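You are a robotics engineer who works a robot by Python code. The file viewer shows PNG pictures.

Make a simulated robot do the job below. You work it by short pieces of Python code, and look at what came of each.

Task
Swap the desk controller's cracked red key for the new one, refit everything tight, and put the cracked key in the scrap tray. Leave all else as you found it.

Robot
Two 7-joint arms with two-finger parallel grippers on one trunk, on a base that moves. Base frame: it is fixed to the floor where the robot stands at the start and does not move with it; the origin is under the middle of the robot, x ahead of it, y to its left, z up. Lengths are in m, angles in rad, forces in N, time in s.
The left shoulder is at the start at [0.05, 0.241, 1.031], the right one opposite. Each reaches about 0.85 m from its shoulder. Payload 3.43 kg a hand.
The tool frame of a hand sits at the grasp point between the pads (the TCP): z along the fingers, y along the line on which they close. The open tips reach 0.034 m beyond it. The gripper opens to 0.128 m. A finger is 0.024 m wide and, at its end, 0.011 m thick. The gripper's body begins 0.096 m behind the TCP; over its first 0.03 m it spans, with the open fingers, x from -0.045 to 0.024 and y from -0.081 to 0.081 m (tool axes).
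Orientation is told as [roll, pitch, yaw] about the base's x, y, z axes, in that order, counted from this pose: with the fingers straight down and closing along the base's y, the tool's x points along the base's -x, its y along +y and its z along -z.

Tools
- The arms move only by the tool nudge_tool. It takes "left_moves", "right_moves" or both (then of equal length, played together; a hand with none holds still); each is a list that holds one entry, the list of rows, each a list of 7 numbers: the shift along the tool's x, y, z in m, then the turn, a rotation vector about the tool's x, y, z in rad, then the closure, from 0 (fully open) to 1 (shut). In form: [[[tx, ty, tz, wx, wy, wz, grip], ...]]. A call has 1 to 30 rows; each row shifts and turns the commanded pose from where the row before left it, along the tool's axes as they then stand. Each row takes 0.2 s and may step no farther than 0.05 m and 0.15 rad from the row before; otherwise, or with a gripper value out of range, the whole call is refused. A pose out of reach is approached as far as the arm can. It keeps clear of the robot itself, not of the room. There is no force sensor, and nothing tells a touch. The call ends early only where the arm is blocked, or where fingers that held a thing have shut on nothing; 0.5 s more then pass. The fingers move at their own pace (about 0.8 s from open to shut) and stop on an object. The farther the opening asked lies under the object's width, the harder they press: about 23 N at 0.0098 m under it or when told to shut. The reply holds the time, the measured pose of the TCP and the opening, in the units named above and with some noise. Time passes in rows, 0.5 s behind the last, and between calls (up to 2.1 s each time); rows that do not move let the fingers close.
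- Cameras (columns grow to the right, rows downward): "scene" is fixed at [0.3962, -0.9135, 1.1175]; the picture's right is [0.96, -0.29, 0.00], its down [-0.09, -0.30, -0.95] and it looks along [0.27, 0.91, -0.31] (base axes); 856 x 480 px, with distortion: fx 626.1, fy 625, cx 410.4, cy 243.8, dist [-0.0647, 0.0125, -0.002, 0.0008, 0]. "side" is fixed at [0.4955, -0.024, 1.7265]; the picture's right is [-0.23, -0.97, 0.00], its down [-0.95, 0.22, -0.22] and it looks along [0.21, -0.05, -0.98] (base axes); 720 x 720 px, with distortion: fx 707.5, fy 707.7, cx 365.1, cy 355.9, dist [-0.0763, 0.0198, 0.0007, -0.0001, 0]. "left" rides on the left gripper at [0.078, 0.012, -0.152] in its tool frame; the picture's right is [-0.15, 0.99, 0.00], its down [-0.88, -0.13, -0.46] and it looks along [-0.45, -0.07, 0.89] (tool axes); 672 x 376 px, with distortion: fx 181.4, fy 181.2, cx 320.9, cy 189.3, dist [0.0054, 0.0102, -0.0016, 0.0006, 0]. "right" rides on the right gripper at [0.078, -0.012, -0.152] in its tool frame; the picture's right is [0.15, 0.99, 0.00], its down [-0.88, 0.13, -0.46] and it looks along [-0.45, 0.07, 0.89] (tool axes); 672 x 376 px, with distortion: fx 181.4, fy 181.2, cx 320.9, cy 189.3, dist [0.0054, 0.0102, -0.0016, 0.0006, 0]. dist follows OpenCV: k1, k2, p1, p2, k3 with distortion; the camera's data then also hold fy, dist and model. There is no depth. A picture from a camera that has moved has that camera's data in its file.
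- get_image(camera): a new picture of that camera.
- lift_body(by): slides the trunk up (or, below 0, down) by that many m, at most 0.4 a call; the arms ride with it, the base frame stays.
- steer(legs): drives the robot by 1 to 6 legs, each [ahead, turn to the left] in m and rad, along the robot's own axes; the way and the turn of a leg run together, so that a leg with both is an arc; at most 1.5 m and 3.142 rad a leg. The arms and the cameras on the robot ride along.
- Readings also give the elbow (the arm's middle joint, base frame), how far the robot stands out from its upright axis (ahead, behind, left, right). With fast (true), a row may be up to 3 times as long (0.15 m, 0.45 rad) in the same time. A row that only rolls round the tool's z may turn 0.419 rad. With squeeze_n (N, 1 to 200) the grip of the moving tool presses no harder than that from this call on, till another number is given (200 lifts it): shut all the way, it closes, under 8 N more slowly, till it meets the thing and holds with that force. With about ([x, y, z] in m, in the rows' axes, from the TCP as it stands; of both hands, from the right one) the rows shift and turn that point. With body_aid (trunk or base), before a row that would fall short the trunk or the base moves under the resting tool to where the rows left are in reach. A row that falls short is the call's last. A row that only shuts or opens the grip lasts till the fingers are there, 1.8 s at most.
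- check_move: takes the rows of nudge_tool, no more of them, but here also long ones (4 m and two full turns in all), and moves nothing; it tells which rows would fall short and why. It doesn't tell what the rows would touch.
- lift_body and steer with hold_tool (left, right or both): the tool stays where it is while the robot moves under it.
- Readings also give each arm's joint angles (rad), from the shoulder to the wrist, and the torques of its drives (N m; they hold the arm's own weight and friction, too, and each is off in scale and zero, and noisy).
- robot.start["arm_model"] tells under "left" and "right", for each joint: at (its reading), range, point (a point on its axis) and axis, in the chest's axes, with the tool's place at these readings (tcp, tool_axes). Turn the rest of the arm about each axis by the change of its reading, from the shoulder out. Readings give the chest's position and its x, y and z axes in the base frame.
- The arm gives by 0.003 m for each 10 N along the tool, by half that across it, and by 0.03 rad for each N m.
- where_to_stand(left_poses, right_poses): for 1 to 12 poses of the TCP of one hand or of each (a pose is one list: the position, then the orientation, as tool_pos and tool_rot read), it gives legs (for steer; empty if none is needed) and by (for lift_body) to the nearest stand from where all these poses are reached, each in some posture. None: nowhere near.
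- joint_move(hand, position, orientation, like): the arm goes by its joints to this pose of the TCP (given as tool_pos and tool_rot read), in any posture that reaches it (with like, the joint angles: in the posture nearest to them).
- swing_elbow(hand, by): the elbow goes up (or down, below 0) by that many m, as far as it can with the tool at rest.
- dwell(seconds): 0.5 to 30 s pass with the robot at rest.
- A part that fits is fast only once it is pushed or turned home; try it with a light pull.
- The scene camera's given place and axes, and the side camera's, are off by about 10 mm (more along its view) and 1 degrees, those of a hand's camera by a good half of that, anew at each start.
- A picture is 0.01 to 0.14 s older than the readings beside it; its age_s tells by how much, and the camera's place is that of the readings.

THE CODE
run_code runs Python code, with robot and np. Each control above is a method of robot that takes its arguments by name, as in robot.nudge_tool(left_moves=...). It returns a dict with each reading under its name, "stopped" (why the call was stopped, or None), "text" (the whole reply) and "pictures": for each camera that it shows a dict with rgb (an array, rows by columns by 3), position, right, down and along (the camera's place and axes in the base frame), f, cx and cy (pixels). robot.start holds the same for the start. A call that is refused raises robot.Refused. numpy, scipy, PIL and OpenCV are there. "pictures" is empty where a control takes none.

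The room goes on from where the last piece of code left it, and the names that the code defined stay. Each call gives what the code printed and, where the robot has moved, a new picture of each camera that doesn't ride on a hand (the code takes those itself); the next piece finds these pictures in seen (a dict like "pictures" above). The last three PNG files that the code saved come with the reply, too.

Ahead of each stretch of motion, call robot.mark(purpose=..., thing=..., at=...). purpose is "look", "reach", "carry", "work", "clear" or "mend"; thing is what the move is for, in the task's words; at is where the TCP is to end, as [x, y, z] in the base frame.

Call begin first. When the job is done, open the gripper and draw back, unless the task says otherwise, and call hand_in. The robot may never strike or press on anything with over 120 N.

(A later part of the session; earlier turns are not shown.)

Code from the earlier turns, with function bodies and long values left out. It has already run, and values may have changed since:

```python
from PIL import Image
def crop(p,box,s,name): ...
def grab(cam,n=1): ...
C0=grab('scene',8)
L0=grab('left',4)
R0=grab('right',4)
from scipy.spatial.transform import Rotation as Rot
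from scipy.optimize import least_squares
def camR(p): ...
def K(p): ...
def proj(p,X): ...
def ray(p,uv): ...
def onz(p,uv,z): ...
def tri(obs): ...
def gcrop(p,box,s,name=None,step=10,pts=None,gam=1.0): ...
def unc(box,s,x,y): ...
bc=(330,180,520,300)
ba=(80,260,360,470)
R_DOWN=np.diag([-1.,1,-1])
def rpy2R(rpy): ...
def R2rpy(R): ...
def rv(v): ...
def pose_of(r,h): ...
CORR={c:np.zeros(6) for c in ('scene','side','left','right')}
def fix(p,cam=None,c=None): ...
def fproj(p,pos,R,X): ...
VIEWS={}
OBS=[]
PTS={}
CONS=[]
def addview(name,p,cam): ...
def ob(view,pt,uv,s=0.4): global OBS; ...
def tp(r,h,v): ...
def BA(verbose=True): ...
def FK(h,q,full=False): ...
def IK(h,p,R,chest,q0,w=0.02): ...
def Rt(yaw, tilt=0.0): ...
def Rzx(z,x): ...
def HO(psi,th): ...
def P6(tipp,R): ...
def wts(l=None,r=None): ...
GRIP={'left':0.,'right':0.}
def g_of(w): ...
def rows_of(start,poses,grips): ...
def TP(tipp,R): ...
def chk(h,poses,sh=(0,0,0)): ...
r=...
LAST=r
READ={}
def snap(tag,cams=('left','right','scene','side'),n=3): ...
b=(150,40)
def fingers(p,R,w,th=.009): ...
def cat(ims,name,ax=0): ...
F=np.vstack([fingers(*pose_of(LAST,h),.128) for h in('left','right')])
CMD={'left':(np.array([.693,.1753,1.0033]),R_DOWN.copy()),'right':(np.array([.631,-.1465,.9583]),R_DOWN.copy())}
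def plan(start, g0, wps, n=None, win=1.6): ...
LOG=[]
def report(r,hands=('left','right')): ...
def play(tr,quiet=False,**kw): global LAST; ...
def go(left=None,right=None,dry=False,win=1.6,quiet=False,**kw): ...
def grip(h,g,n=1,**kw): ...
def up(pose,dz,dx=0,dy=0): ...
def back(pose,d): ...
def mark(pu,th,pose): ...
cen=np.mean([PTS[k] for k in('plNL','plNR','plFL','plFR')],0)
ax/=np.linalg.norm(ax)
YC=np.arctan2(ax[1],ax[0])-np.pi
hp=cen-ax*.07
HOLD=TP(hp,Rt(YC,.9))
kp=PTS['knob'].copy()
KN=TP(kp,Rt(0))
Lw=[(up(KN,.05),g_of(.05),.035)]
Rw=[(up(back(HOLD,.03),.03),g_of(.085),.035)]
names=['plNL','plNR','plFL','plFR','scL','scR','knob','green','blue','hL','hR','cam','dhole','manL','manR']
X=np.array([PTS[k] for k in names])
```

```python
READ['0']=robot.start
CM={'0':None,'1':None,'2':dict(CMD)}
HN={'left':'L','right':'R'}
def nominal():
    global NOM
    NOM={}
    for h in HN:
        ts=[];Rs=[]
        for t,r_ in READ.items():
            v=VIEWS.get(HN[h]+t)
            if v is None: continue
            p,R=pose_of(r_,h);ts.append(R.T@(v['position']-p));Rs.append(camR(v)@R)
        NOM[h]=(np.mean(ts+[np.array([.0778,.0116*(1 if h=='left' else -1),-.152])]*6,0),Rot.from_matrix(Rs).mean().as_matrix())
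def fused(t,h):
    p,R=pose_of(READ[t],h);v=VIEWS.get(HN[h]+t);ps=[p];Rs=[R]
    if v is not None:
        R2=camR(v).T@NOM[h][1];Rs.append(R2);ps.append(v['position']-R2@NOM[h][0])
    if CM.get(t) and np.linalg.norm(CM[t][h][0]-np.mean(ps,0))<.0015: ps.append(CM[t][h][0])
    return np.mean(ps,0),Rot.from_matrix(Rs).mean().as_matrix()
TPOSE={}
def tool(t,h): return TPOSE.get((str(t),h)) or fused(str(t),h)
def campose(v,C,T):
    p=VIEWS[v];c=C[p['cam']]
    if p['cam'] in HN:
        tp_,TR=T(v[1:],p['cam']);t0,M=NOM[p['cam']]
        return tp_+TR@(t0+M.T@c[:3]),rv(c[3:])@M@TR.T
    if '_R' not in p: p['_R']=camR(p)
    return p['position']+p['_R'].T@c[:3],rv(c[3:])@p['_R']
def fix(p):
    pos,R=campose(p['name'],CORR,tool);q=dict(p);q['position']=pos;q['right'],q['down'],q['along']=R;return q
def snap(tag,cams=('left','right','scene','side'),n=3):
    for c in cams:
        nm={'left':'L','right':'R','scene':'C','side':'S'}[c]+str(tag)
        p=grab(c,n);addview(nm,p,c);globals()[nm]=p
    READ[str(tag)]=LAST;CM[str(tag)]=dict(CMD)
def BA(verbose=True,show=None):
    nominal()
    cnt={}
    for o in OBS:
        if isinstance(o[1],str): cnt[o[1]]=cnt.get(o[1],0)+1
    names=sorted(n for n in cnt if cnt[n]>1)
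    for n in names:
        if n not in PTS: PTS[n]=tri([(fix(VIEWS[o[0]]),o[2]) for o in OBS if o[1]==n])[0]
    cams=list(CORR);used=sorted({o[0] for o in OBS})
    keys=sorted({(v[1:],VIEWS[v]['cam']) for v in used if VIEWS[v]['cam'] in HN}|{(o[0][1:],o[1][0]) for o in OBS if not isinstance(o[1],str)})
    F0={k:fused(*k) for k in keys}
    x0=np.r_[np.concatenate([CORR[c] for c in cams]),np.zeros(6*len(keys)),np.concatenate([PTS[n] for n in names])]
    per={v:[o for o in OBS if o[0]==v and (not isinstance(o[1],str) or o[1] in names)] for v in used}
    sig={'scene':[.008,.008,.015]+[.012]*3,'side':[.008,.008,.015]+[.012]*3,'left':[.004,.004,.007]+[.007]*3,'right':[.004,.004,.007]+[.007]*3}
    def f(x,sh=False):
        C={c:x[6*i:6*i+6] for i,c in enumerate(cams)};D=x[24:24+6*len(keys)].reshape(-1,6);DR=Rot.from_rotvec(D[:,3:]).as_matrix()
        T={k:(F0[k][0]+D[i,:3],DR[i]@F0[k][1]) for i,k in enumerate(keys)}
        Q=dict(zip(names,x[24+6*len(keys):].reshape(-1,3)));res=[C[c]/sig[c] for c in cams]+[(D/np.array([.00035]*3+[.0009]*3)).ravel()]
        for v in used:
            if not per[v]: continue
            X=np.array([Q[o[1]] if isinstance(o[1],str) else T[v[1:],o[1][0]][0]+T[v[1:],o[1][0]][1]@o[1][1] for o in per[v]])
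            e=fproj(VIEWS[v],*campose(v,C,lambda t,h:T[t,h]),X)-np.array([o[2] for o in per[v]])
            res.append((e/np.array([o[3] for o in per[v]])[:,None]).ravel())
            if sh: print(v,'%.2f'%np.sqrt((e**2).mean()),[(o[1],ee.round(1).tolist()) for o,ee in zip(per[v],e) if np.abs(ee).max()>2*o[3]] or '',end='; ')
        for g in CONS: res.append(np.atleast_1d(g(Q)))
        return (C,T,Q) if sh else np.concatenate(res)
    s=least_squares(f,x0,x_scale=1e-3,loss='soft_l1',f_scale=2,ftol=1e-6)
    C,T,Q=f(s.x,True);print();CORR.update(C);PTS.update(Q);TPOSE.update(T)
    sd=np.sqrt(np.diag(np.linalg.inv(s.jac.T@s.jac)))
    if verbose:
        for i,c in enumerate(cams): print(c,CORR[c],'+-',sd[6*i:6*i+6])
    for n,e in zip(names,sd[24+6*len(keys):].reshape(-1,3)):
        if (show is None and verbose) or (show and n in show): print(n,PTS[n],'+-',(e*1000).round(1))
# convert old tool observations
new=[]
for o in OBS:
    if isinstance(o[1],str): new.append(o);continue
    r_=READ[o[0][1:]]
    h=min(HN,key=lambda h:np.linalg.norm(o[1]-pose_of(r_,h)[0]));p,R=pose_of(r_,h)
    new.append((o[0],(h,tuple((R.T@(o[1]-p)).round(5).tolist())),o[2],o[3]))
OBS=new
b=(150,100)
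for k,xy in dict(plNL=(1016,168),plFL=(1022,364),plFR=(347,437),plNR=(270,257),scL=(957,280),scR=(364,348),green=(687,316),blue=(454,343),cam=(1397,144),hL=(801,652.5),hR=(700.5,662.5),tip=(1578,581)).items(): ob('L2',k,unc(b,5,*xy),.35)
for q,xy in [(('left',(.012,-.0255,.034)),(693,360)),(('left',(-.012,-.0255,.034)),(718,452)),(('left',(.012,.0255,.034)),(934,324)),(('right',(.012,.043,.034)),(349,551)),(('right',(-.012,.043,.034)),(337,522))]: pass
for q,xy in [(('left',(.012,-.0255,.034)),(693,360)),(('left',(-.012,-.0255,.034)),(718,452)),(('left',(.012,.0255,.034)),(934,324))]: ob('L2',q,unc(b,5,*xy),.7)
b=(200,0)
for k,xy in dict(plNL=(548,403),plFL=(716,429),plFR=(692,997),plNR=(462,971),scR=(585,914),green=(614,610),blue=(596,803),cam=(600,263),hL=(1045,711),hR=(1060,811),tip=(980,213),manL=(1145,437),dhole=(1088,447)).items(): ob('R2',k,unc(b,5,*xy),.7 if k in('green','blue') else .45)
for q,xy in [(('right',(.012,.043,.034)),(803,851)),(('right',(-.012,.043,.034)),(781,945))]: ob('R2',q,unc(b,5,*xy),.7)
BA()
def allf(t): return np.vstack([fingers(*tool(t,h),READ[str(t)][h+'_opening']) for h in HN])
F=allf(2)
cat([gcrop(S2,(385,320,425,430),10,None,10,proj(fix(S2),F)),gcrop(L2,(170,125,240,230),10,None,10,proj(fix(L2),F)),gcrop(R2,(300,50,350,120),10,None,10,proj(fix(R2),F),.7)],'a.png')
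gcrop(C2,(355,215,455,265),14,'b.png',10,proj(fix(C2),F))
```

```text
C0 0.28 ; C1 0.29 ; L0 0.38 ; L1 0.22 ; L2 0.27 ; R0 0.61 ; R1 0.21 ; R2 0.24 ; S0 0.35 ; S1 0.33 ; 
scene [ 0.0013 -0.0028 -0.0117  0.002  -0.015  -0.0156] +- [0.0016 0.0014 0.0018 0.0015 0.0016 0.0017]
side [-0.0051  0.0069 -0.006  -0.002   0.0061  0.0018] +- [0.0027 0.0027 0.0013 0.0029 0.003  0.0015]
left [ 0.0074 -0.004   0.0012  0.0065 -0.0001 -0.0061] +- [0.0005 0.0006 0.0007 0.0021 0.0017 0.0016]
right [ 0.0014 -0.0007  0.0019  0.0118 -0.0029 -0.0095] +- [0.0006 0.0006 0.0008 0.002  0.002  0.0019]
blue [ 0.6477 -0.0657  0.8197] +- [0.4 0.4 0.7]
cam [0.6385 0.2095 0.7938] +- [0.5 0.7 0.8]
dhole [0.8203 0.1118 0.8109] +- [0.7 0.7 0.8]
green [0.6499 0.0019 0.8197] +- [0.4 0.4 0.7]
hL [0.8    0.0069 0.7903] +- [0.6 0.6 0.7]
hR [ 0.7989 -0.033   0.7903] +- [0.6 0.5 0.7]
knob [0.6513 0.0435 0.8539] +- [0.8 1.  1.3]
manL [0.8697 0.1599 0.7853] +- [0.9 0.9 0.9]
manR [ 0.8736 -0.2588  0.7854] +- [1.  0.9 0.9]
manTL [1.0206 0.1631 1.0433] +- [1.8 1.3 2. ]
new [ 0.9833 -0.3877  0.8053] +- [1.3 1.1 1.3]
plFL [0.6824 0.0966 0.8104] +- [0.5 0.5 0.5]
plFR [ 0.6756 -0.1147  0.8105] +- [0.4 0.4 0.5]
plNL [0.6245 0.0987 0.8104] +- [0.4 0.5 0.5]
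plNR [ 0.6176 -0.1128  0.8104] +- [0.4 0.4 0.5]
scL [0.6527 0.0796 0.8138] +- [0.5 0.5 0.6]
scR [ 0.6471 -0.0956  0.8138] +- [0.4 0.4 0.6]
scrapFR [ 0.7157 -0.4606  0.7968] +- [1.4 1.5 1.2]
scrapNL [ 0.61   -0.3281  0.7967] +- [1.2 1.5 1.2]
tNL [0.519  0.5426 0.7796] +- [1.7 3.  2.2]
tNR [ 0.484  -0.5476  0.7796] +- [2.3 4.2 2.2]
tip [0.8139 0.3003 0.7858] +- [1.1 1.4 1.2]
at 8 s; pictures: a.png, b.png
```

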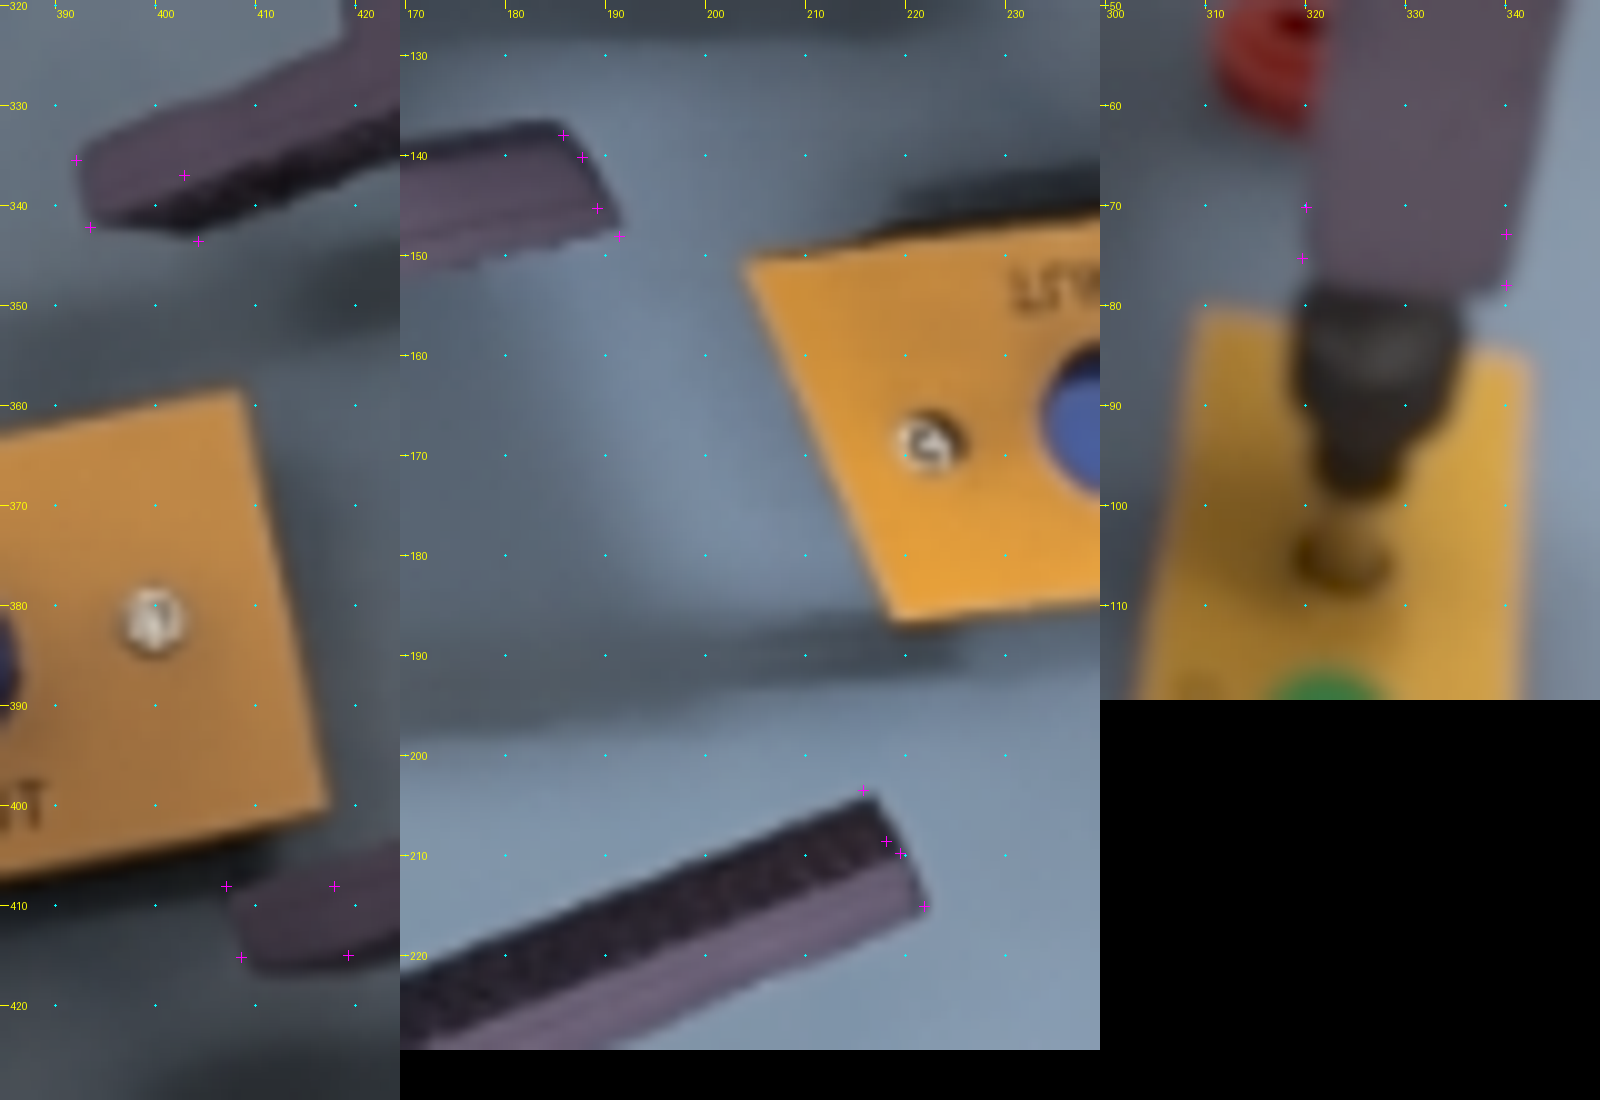

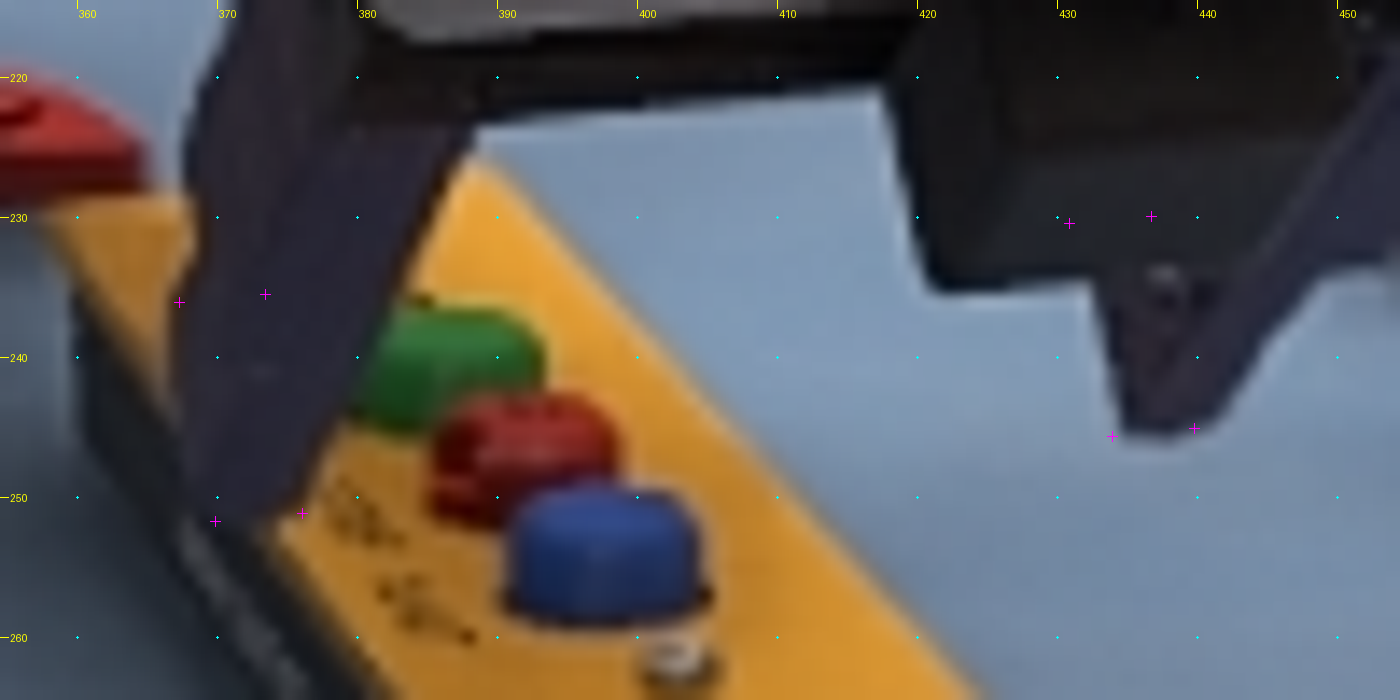

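```python
w=.0436
for v,q,uv in [('S2',(.012,w,.034),(393.2,341.9)),('S2',(-.012,w,.034),(404,343.1)),('S2',(.012,-w,.034),(407,408.8)),('C2',(-.012,w,.034),(434.5,246.4)),('C2',(-.012,-w,.034),(375.3,251.8)),('L2',(.012,-w,.034),(192,147.3)),('L2',(-.012,w,.034),(216.8,203.8))]: ob(v,('right',q),uv,.5)
ob('R2',('left',(-.0115,-.031,.034)),(339.6,79.3),1.)
BA(False,['scL','scR','knob','tNL'])
cen=np.mean([PTS[k] for k in('plNL','plNR','plFL','plFR')],0)
ax=PTS['plNL']+PTS['plFL']-PTS['plNR']-PTS['plFR'];ax[2]=0;ax/=np.linalg.norm(ax);YC=np.arctan2(ax[1],ax[0])-np.pi
nx=np.array([ax[1],-ax[0],0])
print(cen,YC,{k:(round((PTS[k]-cen)@ax,4),round((PTS[k]-cen)@nx,4)) for k in('scL','scR','knob','green','blue')})
hp=cen-ax*.07;hp[2]=.800
HOLD=TP(hp,Rt(YC,.9))
kp=cen+ax*((PTS['knob']-cen)@ax);kp[2]=.836
KN=TP(kp,Rt(0))
mark('reach','desk controller and its knob',KN)
go([(KN,g_of(.04),.02)],[(HOLD,g_of(.072),.02)])
play({'left':([CMD['left']],[1.]),'right':([CMD['right']],[1.])})
snap(3)
X=np.array([PTS[k] for k in names])
gcrop(L3,(150,100,470,270),5,'a.png',20,proj(fix(L3),X));gcrop(R3,(240,20,440,260),5,'b.png',20,proj(fix(R3),X),.8)
```

```text
C0 0.28 ; C1 0.26 ; C2 0.31 ; L0 0.43 ; L1 0.22 ; L2 0.29 ; R0 0.68 ; R1 0.20 ; R2 0.54 [(('left', (-0.0115, -0.031, 0.034)), [0.2, -2.7])]; S0 0.37 ; S1 0.32 ; S2 0.09 ; 
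knob [0.6511 0.0433 0.8543] +- [0.8 0.9 1.3]
scL [0.6525 0.0794 0.8144] +- [0.4 0.5 0.5]
scR [ 0.6469 -0.0957  0.8144] +- [0.4 0.4 0.5]
tNL [0.519  0.5426 0.7799] +- [1.7 3.  2.2]
[ 0.6498 -0.0082  0.811 ] -1.6032825523874488 {'scL': (np.float64(0.0877), np.float64(-0.0002)), 'scR': (np.float64(-0.0876), np.float64(-0.0001)), 'knob': (np.float64(0.0515), np.float64(-0.0004)), 'green': (np.float64(0.01), np.float64(-0.0005)), 'blue': (np.float64(-0.0576), np.float64(-0.0005))}
t 9.3 stopped: None chest z 1.1424
  left [0.6518 0.043  0.8694] err mm [ 0.3 -0.3 -0.6] rot [ 0.002 -0.002  0.001] open 0.0403 
     q [1.461, 0.396, -1.581, 1.965, -1.689, 1.562, -1.569] tau [18.52, -0.13, 7.97, 0.45, 0.08, 0.01, 0.07]
  right [ 0.6487 -0.1053  0.8205] err mm [ 2.  -0.5 -0.6] rot [0.    0.002 0.003] open 0.0723 
     q [0.827, 1.117, -1.309, 2.035, -1.269, 0.705, -1.051] tau [8.18, 3.76, 5.28, 2.15, 0.15, -0.45, 0.29]
t 10.4 stopped: None chest z 1.1424
  left [0.652  0.0438 0.8693] err mm [ 0.5  0.5 -0.7] rot [ 0.003 -0.005  0.003] open 0.0252 
     q [1.461, 0.396, -1.581, 1.967, -1.689, 1.566, -1.567] tau [18.34, -1.95, 8.11, 0.36, 0.12, -0.74, -0.01]
  right [ 0.6484 -0.1057  0.8204] err mm [ 1.7 -0.9 -0.7] rot [0.002 0.004 0.005] open 0.0579 
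     q [0.826, 1.117, -1.309, 2.035, -1.269, 0.705, -1.051] tau [8.79, 2.42, 6.18, 1.75, 0.03, -0.96, 0.14]
at 10 s; pictures: scene, side, a.png, b.png
```

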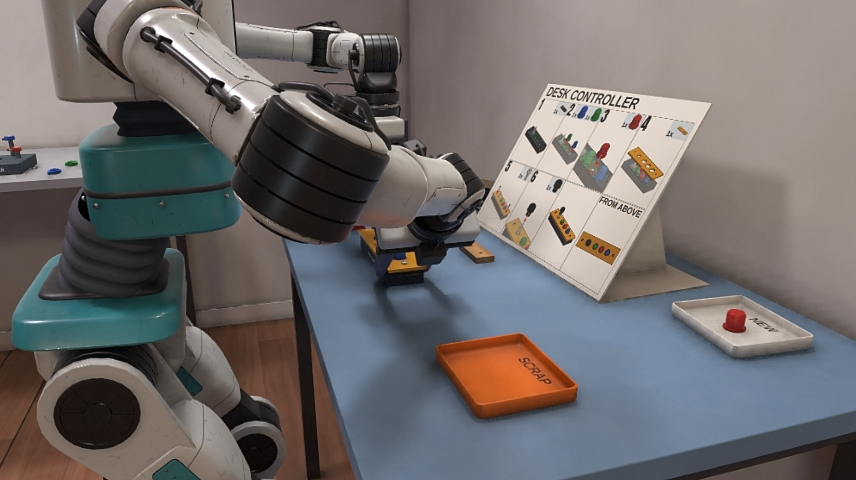

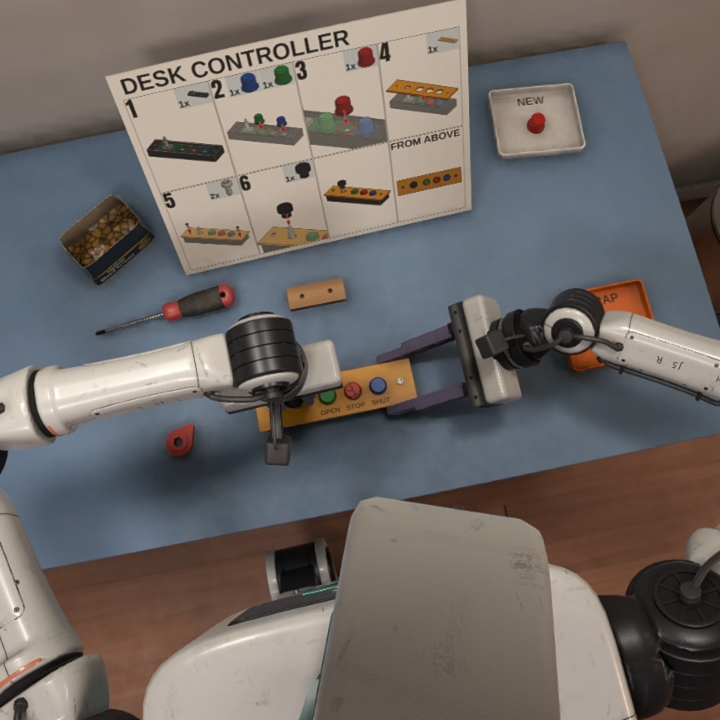

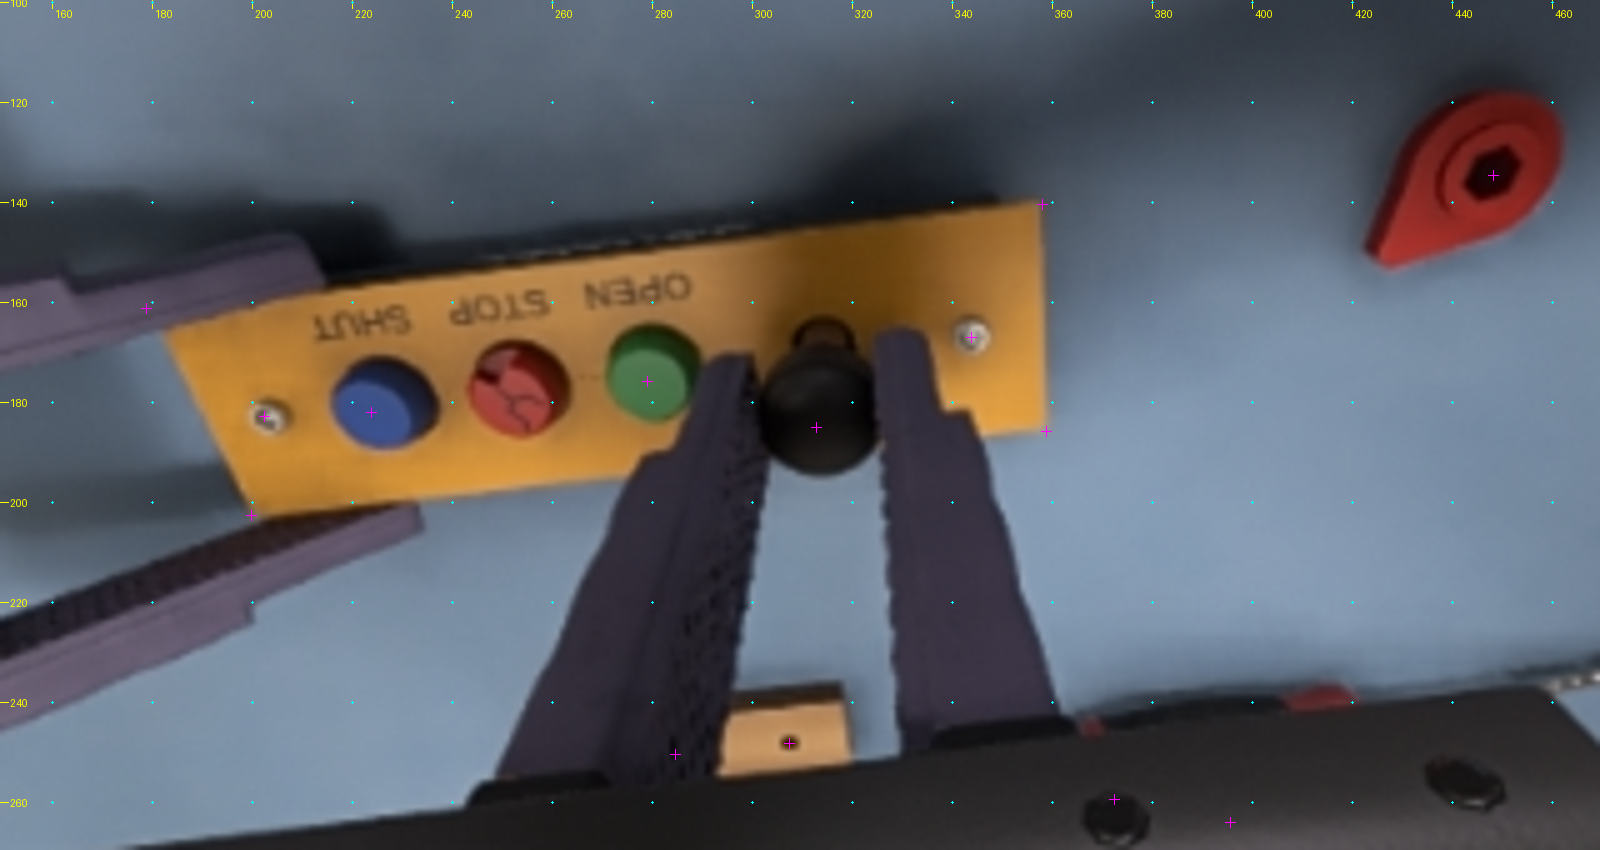

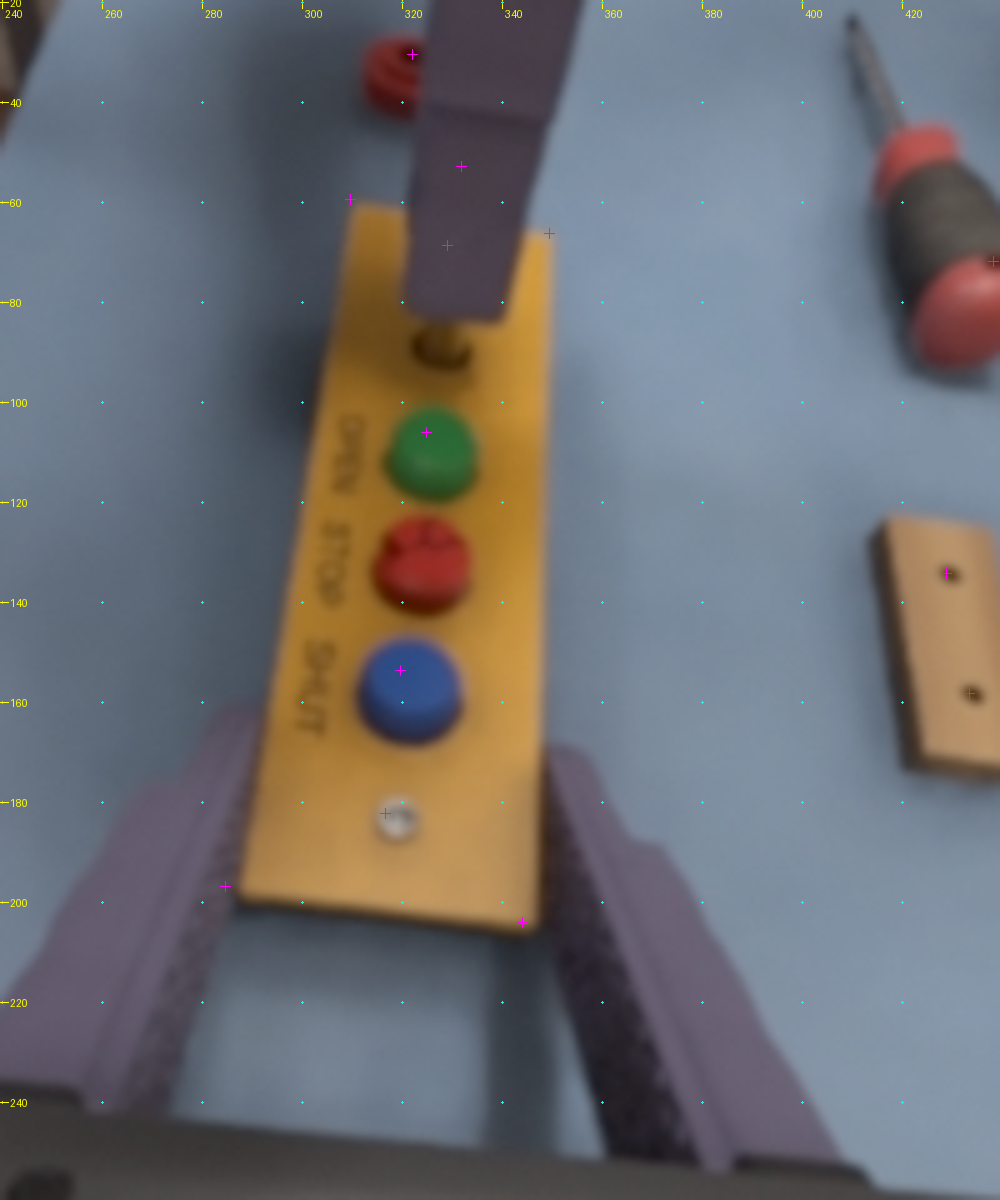

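```python
mark('work','knob',up(KN,.008))
go([(up(KN,.008),None,.003)])
report(LAST,['right'])
snap(4)
gcrop(L4,(150,100,470,270),5,'a.png',20,proj(fix(L4),X));gcrop(R4,(240,20,440,260),5,'b.png',20,proj(fix(R4),X),.8)
cat([gcrop(C3,(345,215,445,295),8,None,10),gcrop(C4,(345,215,445,295),8,None,10)],'c.png')
```

```text
t 11.6 stopped: None chest z 1.1425
  left [0.6533 0.043  0.8798] err mm [ 1.8 -0.3  1.8] rot [ 0.    -0.004  0.002] open 0.0252 
     q [1.475, 0.396, -1.566, 1.965, -1.667, 1.578, -1.573] tau [17.72, -0.84, 8.33, 0.47, 0.14, -0.6, -0.03]
t 11.6 stopped: None chest z 1.1425
  right [ 0.6489 -0.1047  0.8213] err mm [2.2 0.1 0.2] rot [-0.004 -0.001  0.001] open 0.0579 
     q [0.831, 1.115, -1.311, 2.037, -1.283, 0.705, -1.038] tau [8.08, 2.45, 5.34, 2.08, 0.24, -0.28, 0.16]
at 12 s; pictures: scene, side, a.png, b.png, c.png
```

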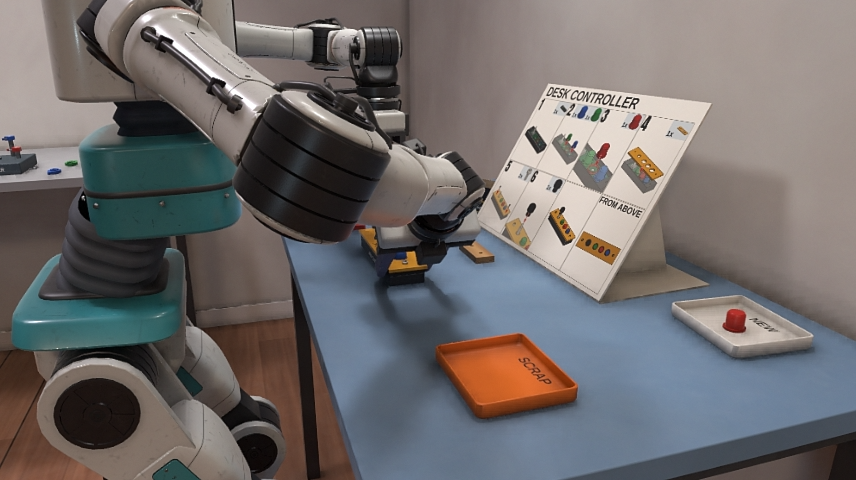

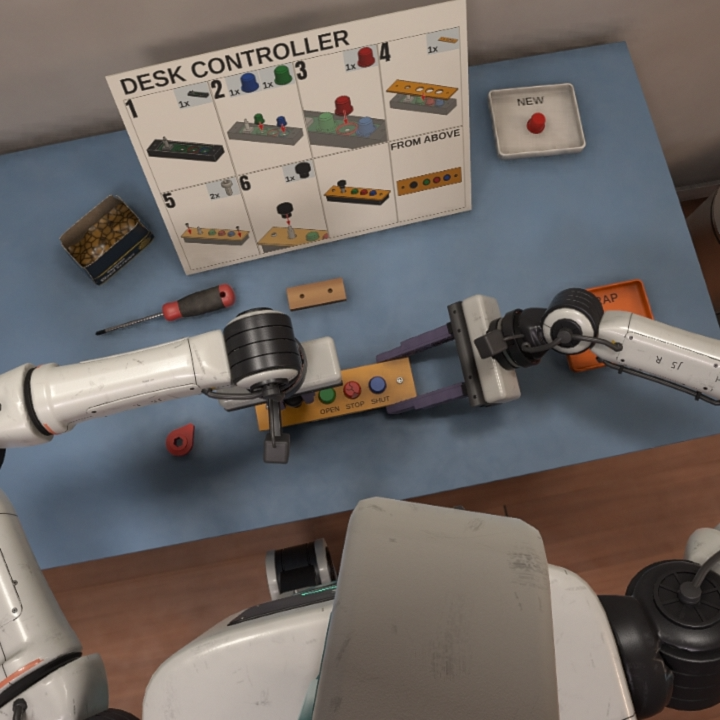

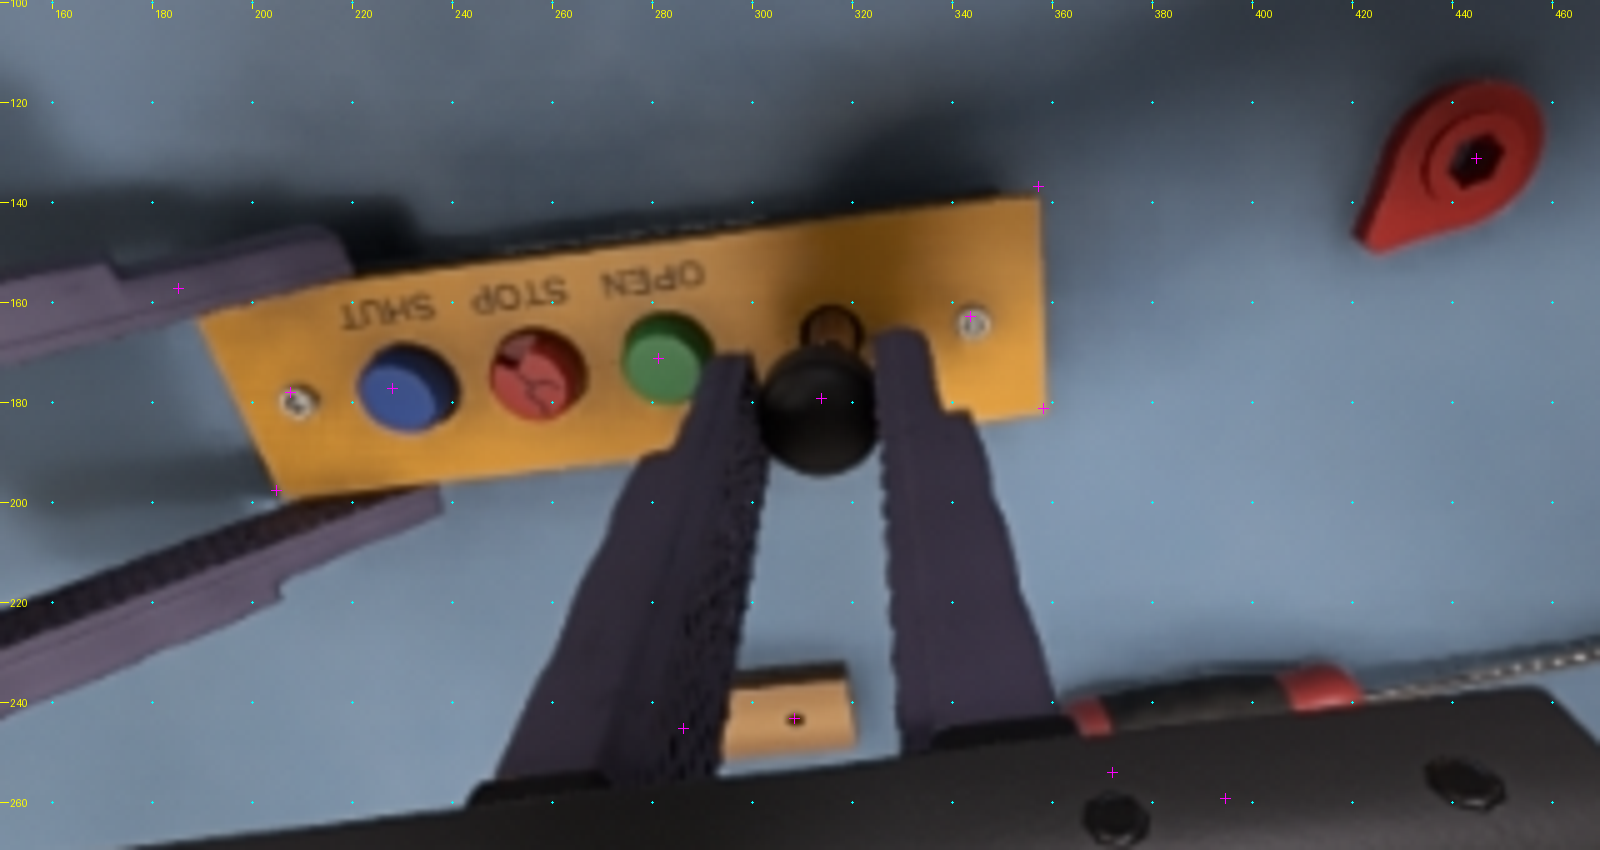

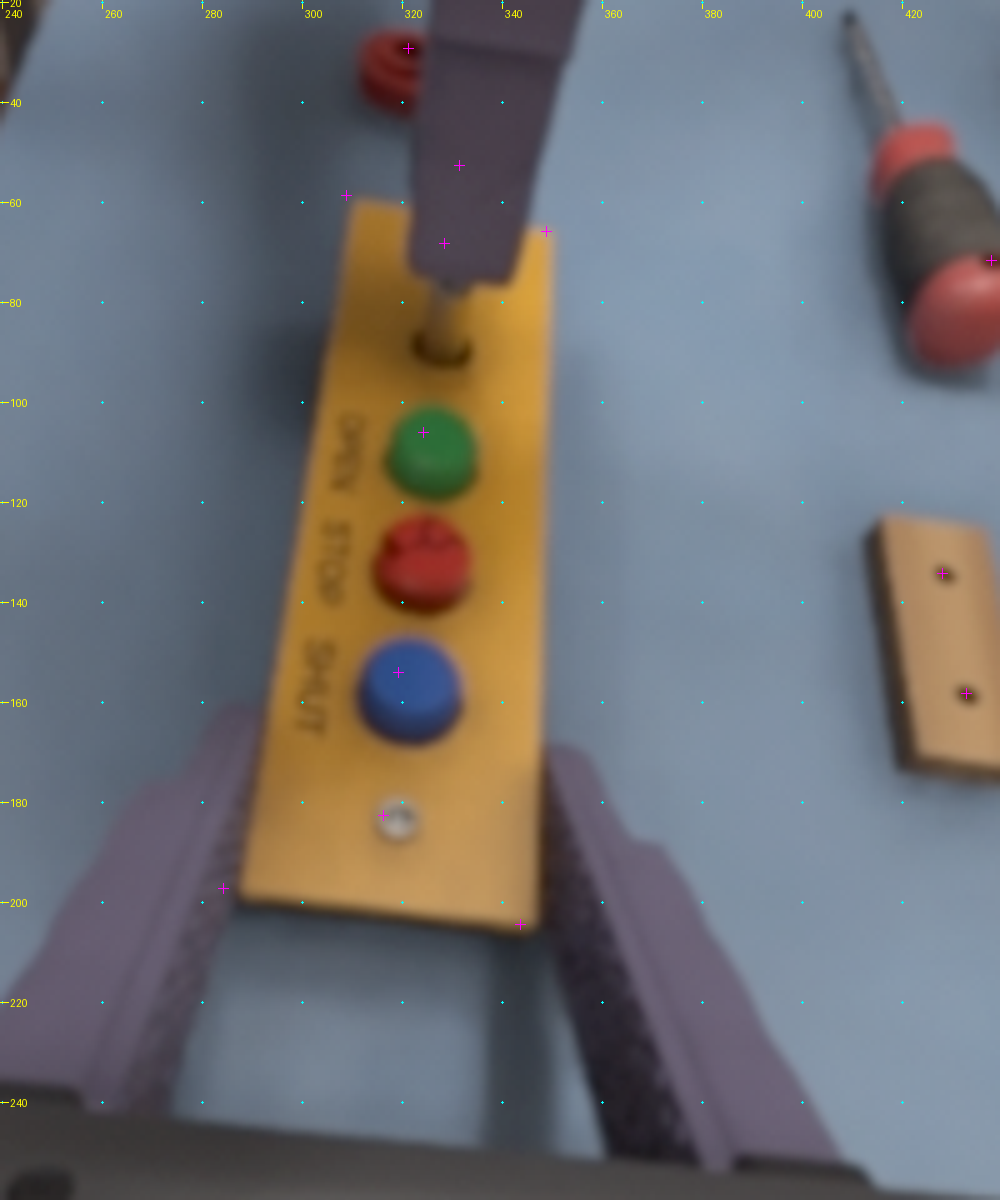

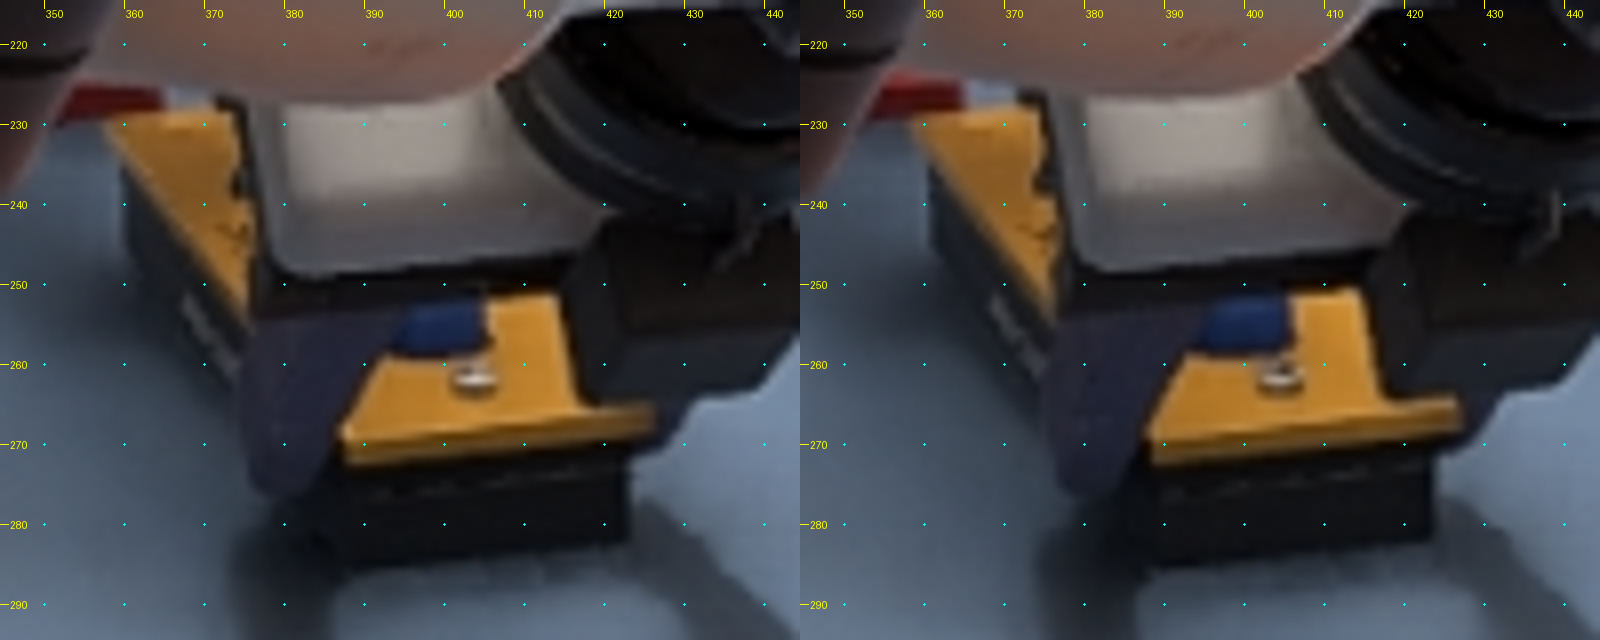

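```python
C=fix(C0)
def zat(p,uv,xy):
    o,d=ray(p,uv);t=((np.array(xy[:2])-o[:2])@d[:2])/(d[:2]@d[:2]);return o+d*t
k0=PTS['knob'];dv=(k0-C['position']);dv[2]=0;dv/=np.linalg.norm(dv)
print('neck bottom',zat(C,(380.4,227.8),k0-dv*.008),'body bottom',zat(C,(405,284.3),cen-ax*.100))
print('block bottom',zat(C,unc(bc,7,1022,586),onz(C,unc(bc,7,1021,548),PTS['hL'][2])))
for t in '234':
    for h in HN:
        v=VIEWS[HN[h]+t];R2=camR(v).T@NOM[h][1];r_=READ[t]
        print(t,h,((v['position']-R2@NOM[h][0]-CM[t][h][0])*1000).round(1),((pose_of(r_,h)[0]-CM[t][h][0])*1000).round(1),((FK(h,r_[h+'_joint angles'])[0]+np.array([.289,0,1.1424])-CM[t][h][0])*1000).round(1))
KP=TP((.725,.095,.836-.049),Rt(0))
mark('carry','knob',KP)
go([(up(KN,.03),None,.015),(up(KP,.06),None,.035),(up(KP,.004),None,.02)])
snap(5)
gcrop(L5,(150,20,470,270),5,'a.png',20,proj(fix(L5),X));gcrop(R5,(280,0,440,140),8,'b.png',20,proj(fix(R5),X),.8)
```

```text
neck bottom [0.649  0.0356 0.8287] body bottom [ 0.6459 -0.1079  0.7829]
block bottom [ 0.7807 -0.0557  0.7818]
2 left [ 1.5 -1.3 -0.1] [-0.2 -0.4 -0.1] [ 0.3 -0.5 -1.4]
2 right [ 1.4 -1.2 -0.1] [ 0.3 -0.1  0.6] [ 0.7 -0.2 -1.6]
3 left [-0.2  1.7 -0.8] [ 0.5  0.5 -0.7] [-0.   0.  -1.1]
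3 right [ 3.  -0.4  1.1] [ 1.7 -0.9 -0.7] [ 1.2  0.3 -1.2]
4 left [ 2.  -0.3  1.3] [ 1.8 -0.3  1.8] [ 1.  -0.3 -0.2]
4 right [ 3.  -0.4  0.7] [2.2 0.1 0.2] [ 2.4  0.6 -1.1]
t 13.9 stopped: None chest z 1.1424
  left [0.7252 0.0936 0.825 ] err mm [ 0.2 -1.4  0. ] rot [-0.001 -0.002  0.002] open 0.0252 
     q [1.391, 0.501, -1.609, 1.756, -1.752, 1.477, -1.873] tau [20.1, 0.1, 8.23, 0.69, 0.1, 0.11, 0.05]
at 14 s; pictures: scene, side, a.png, b.png
```

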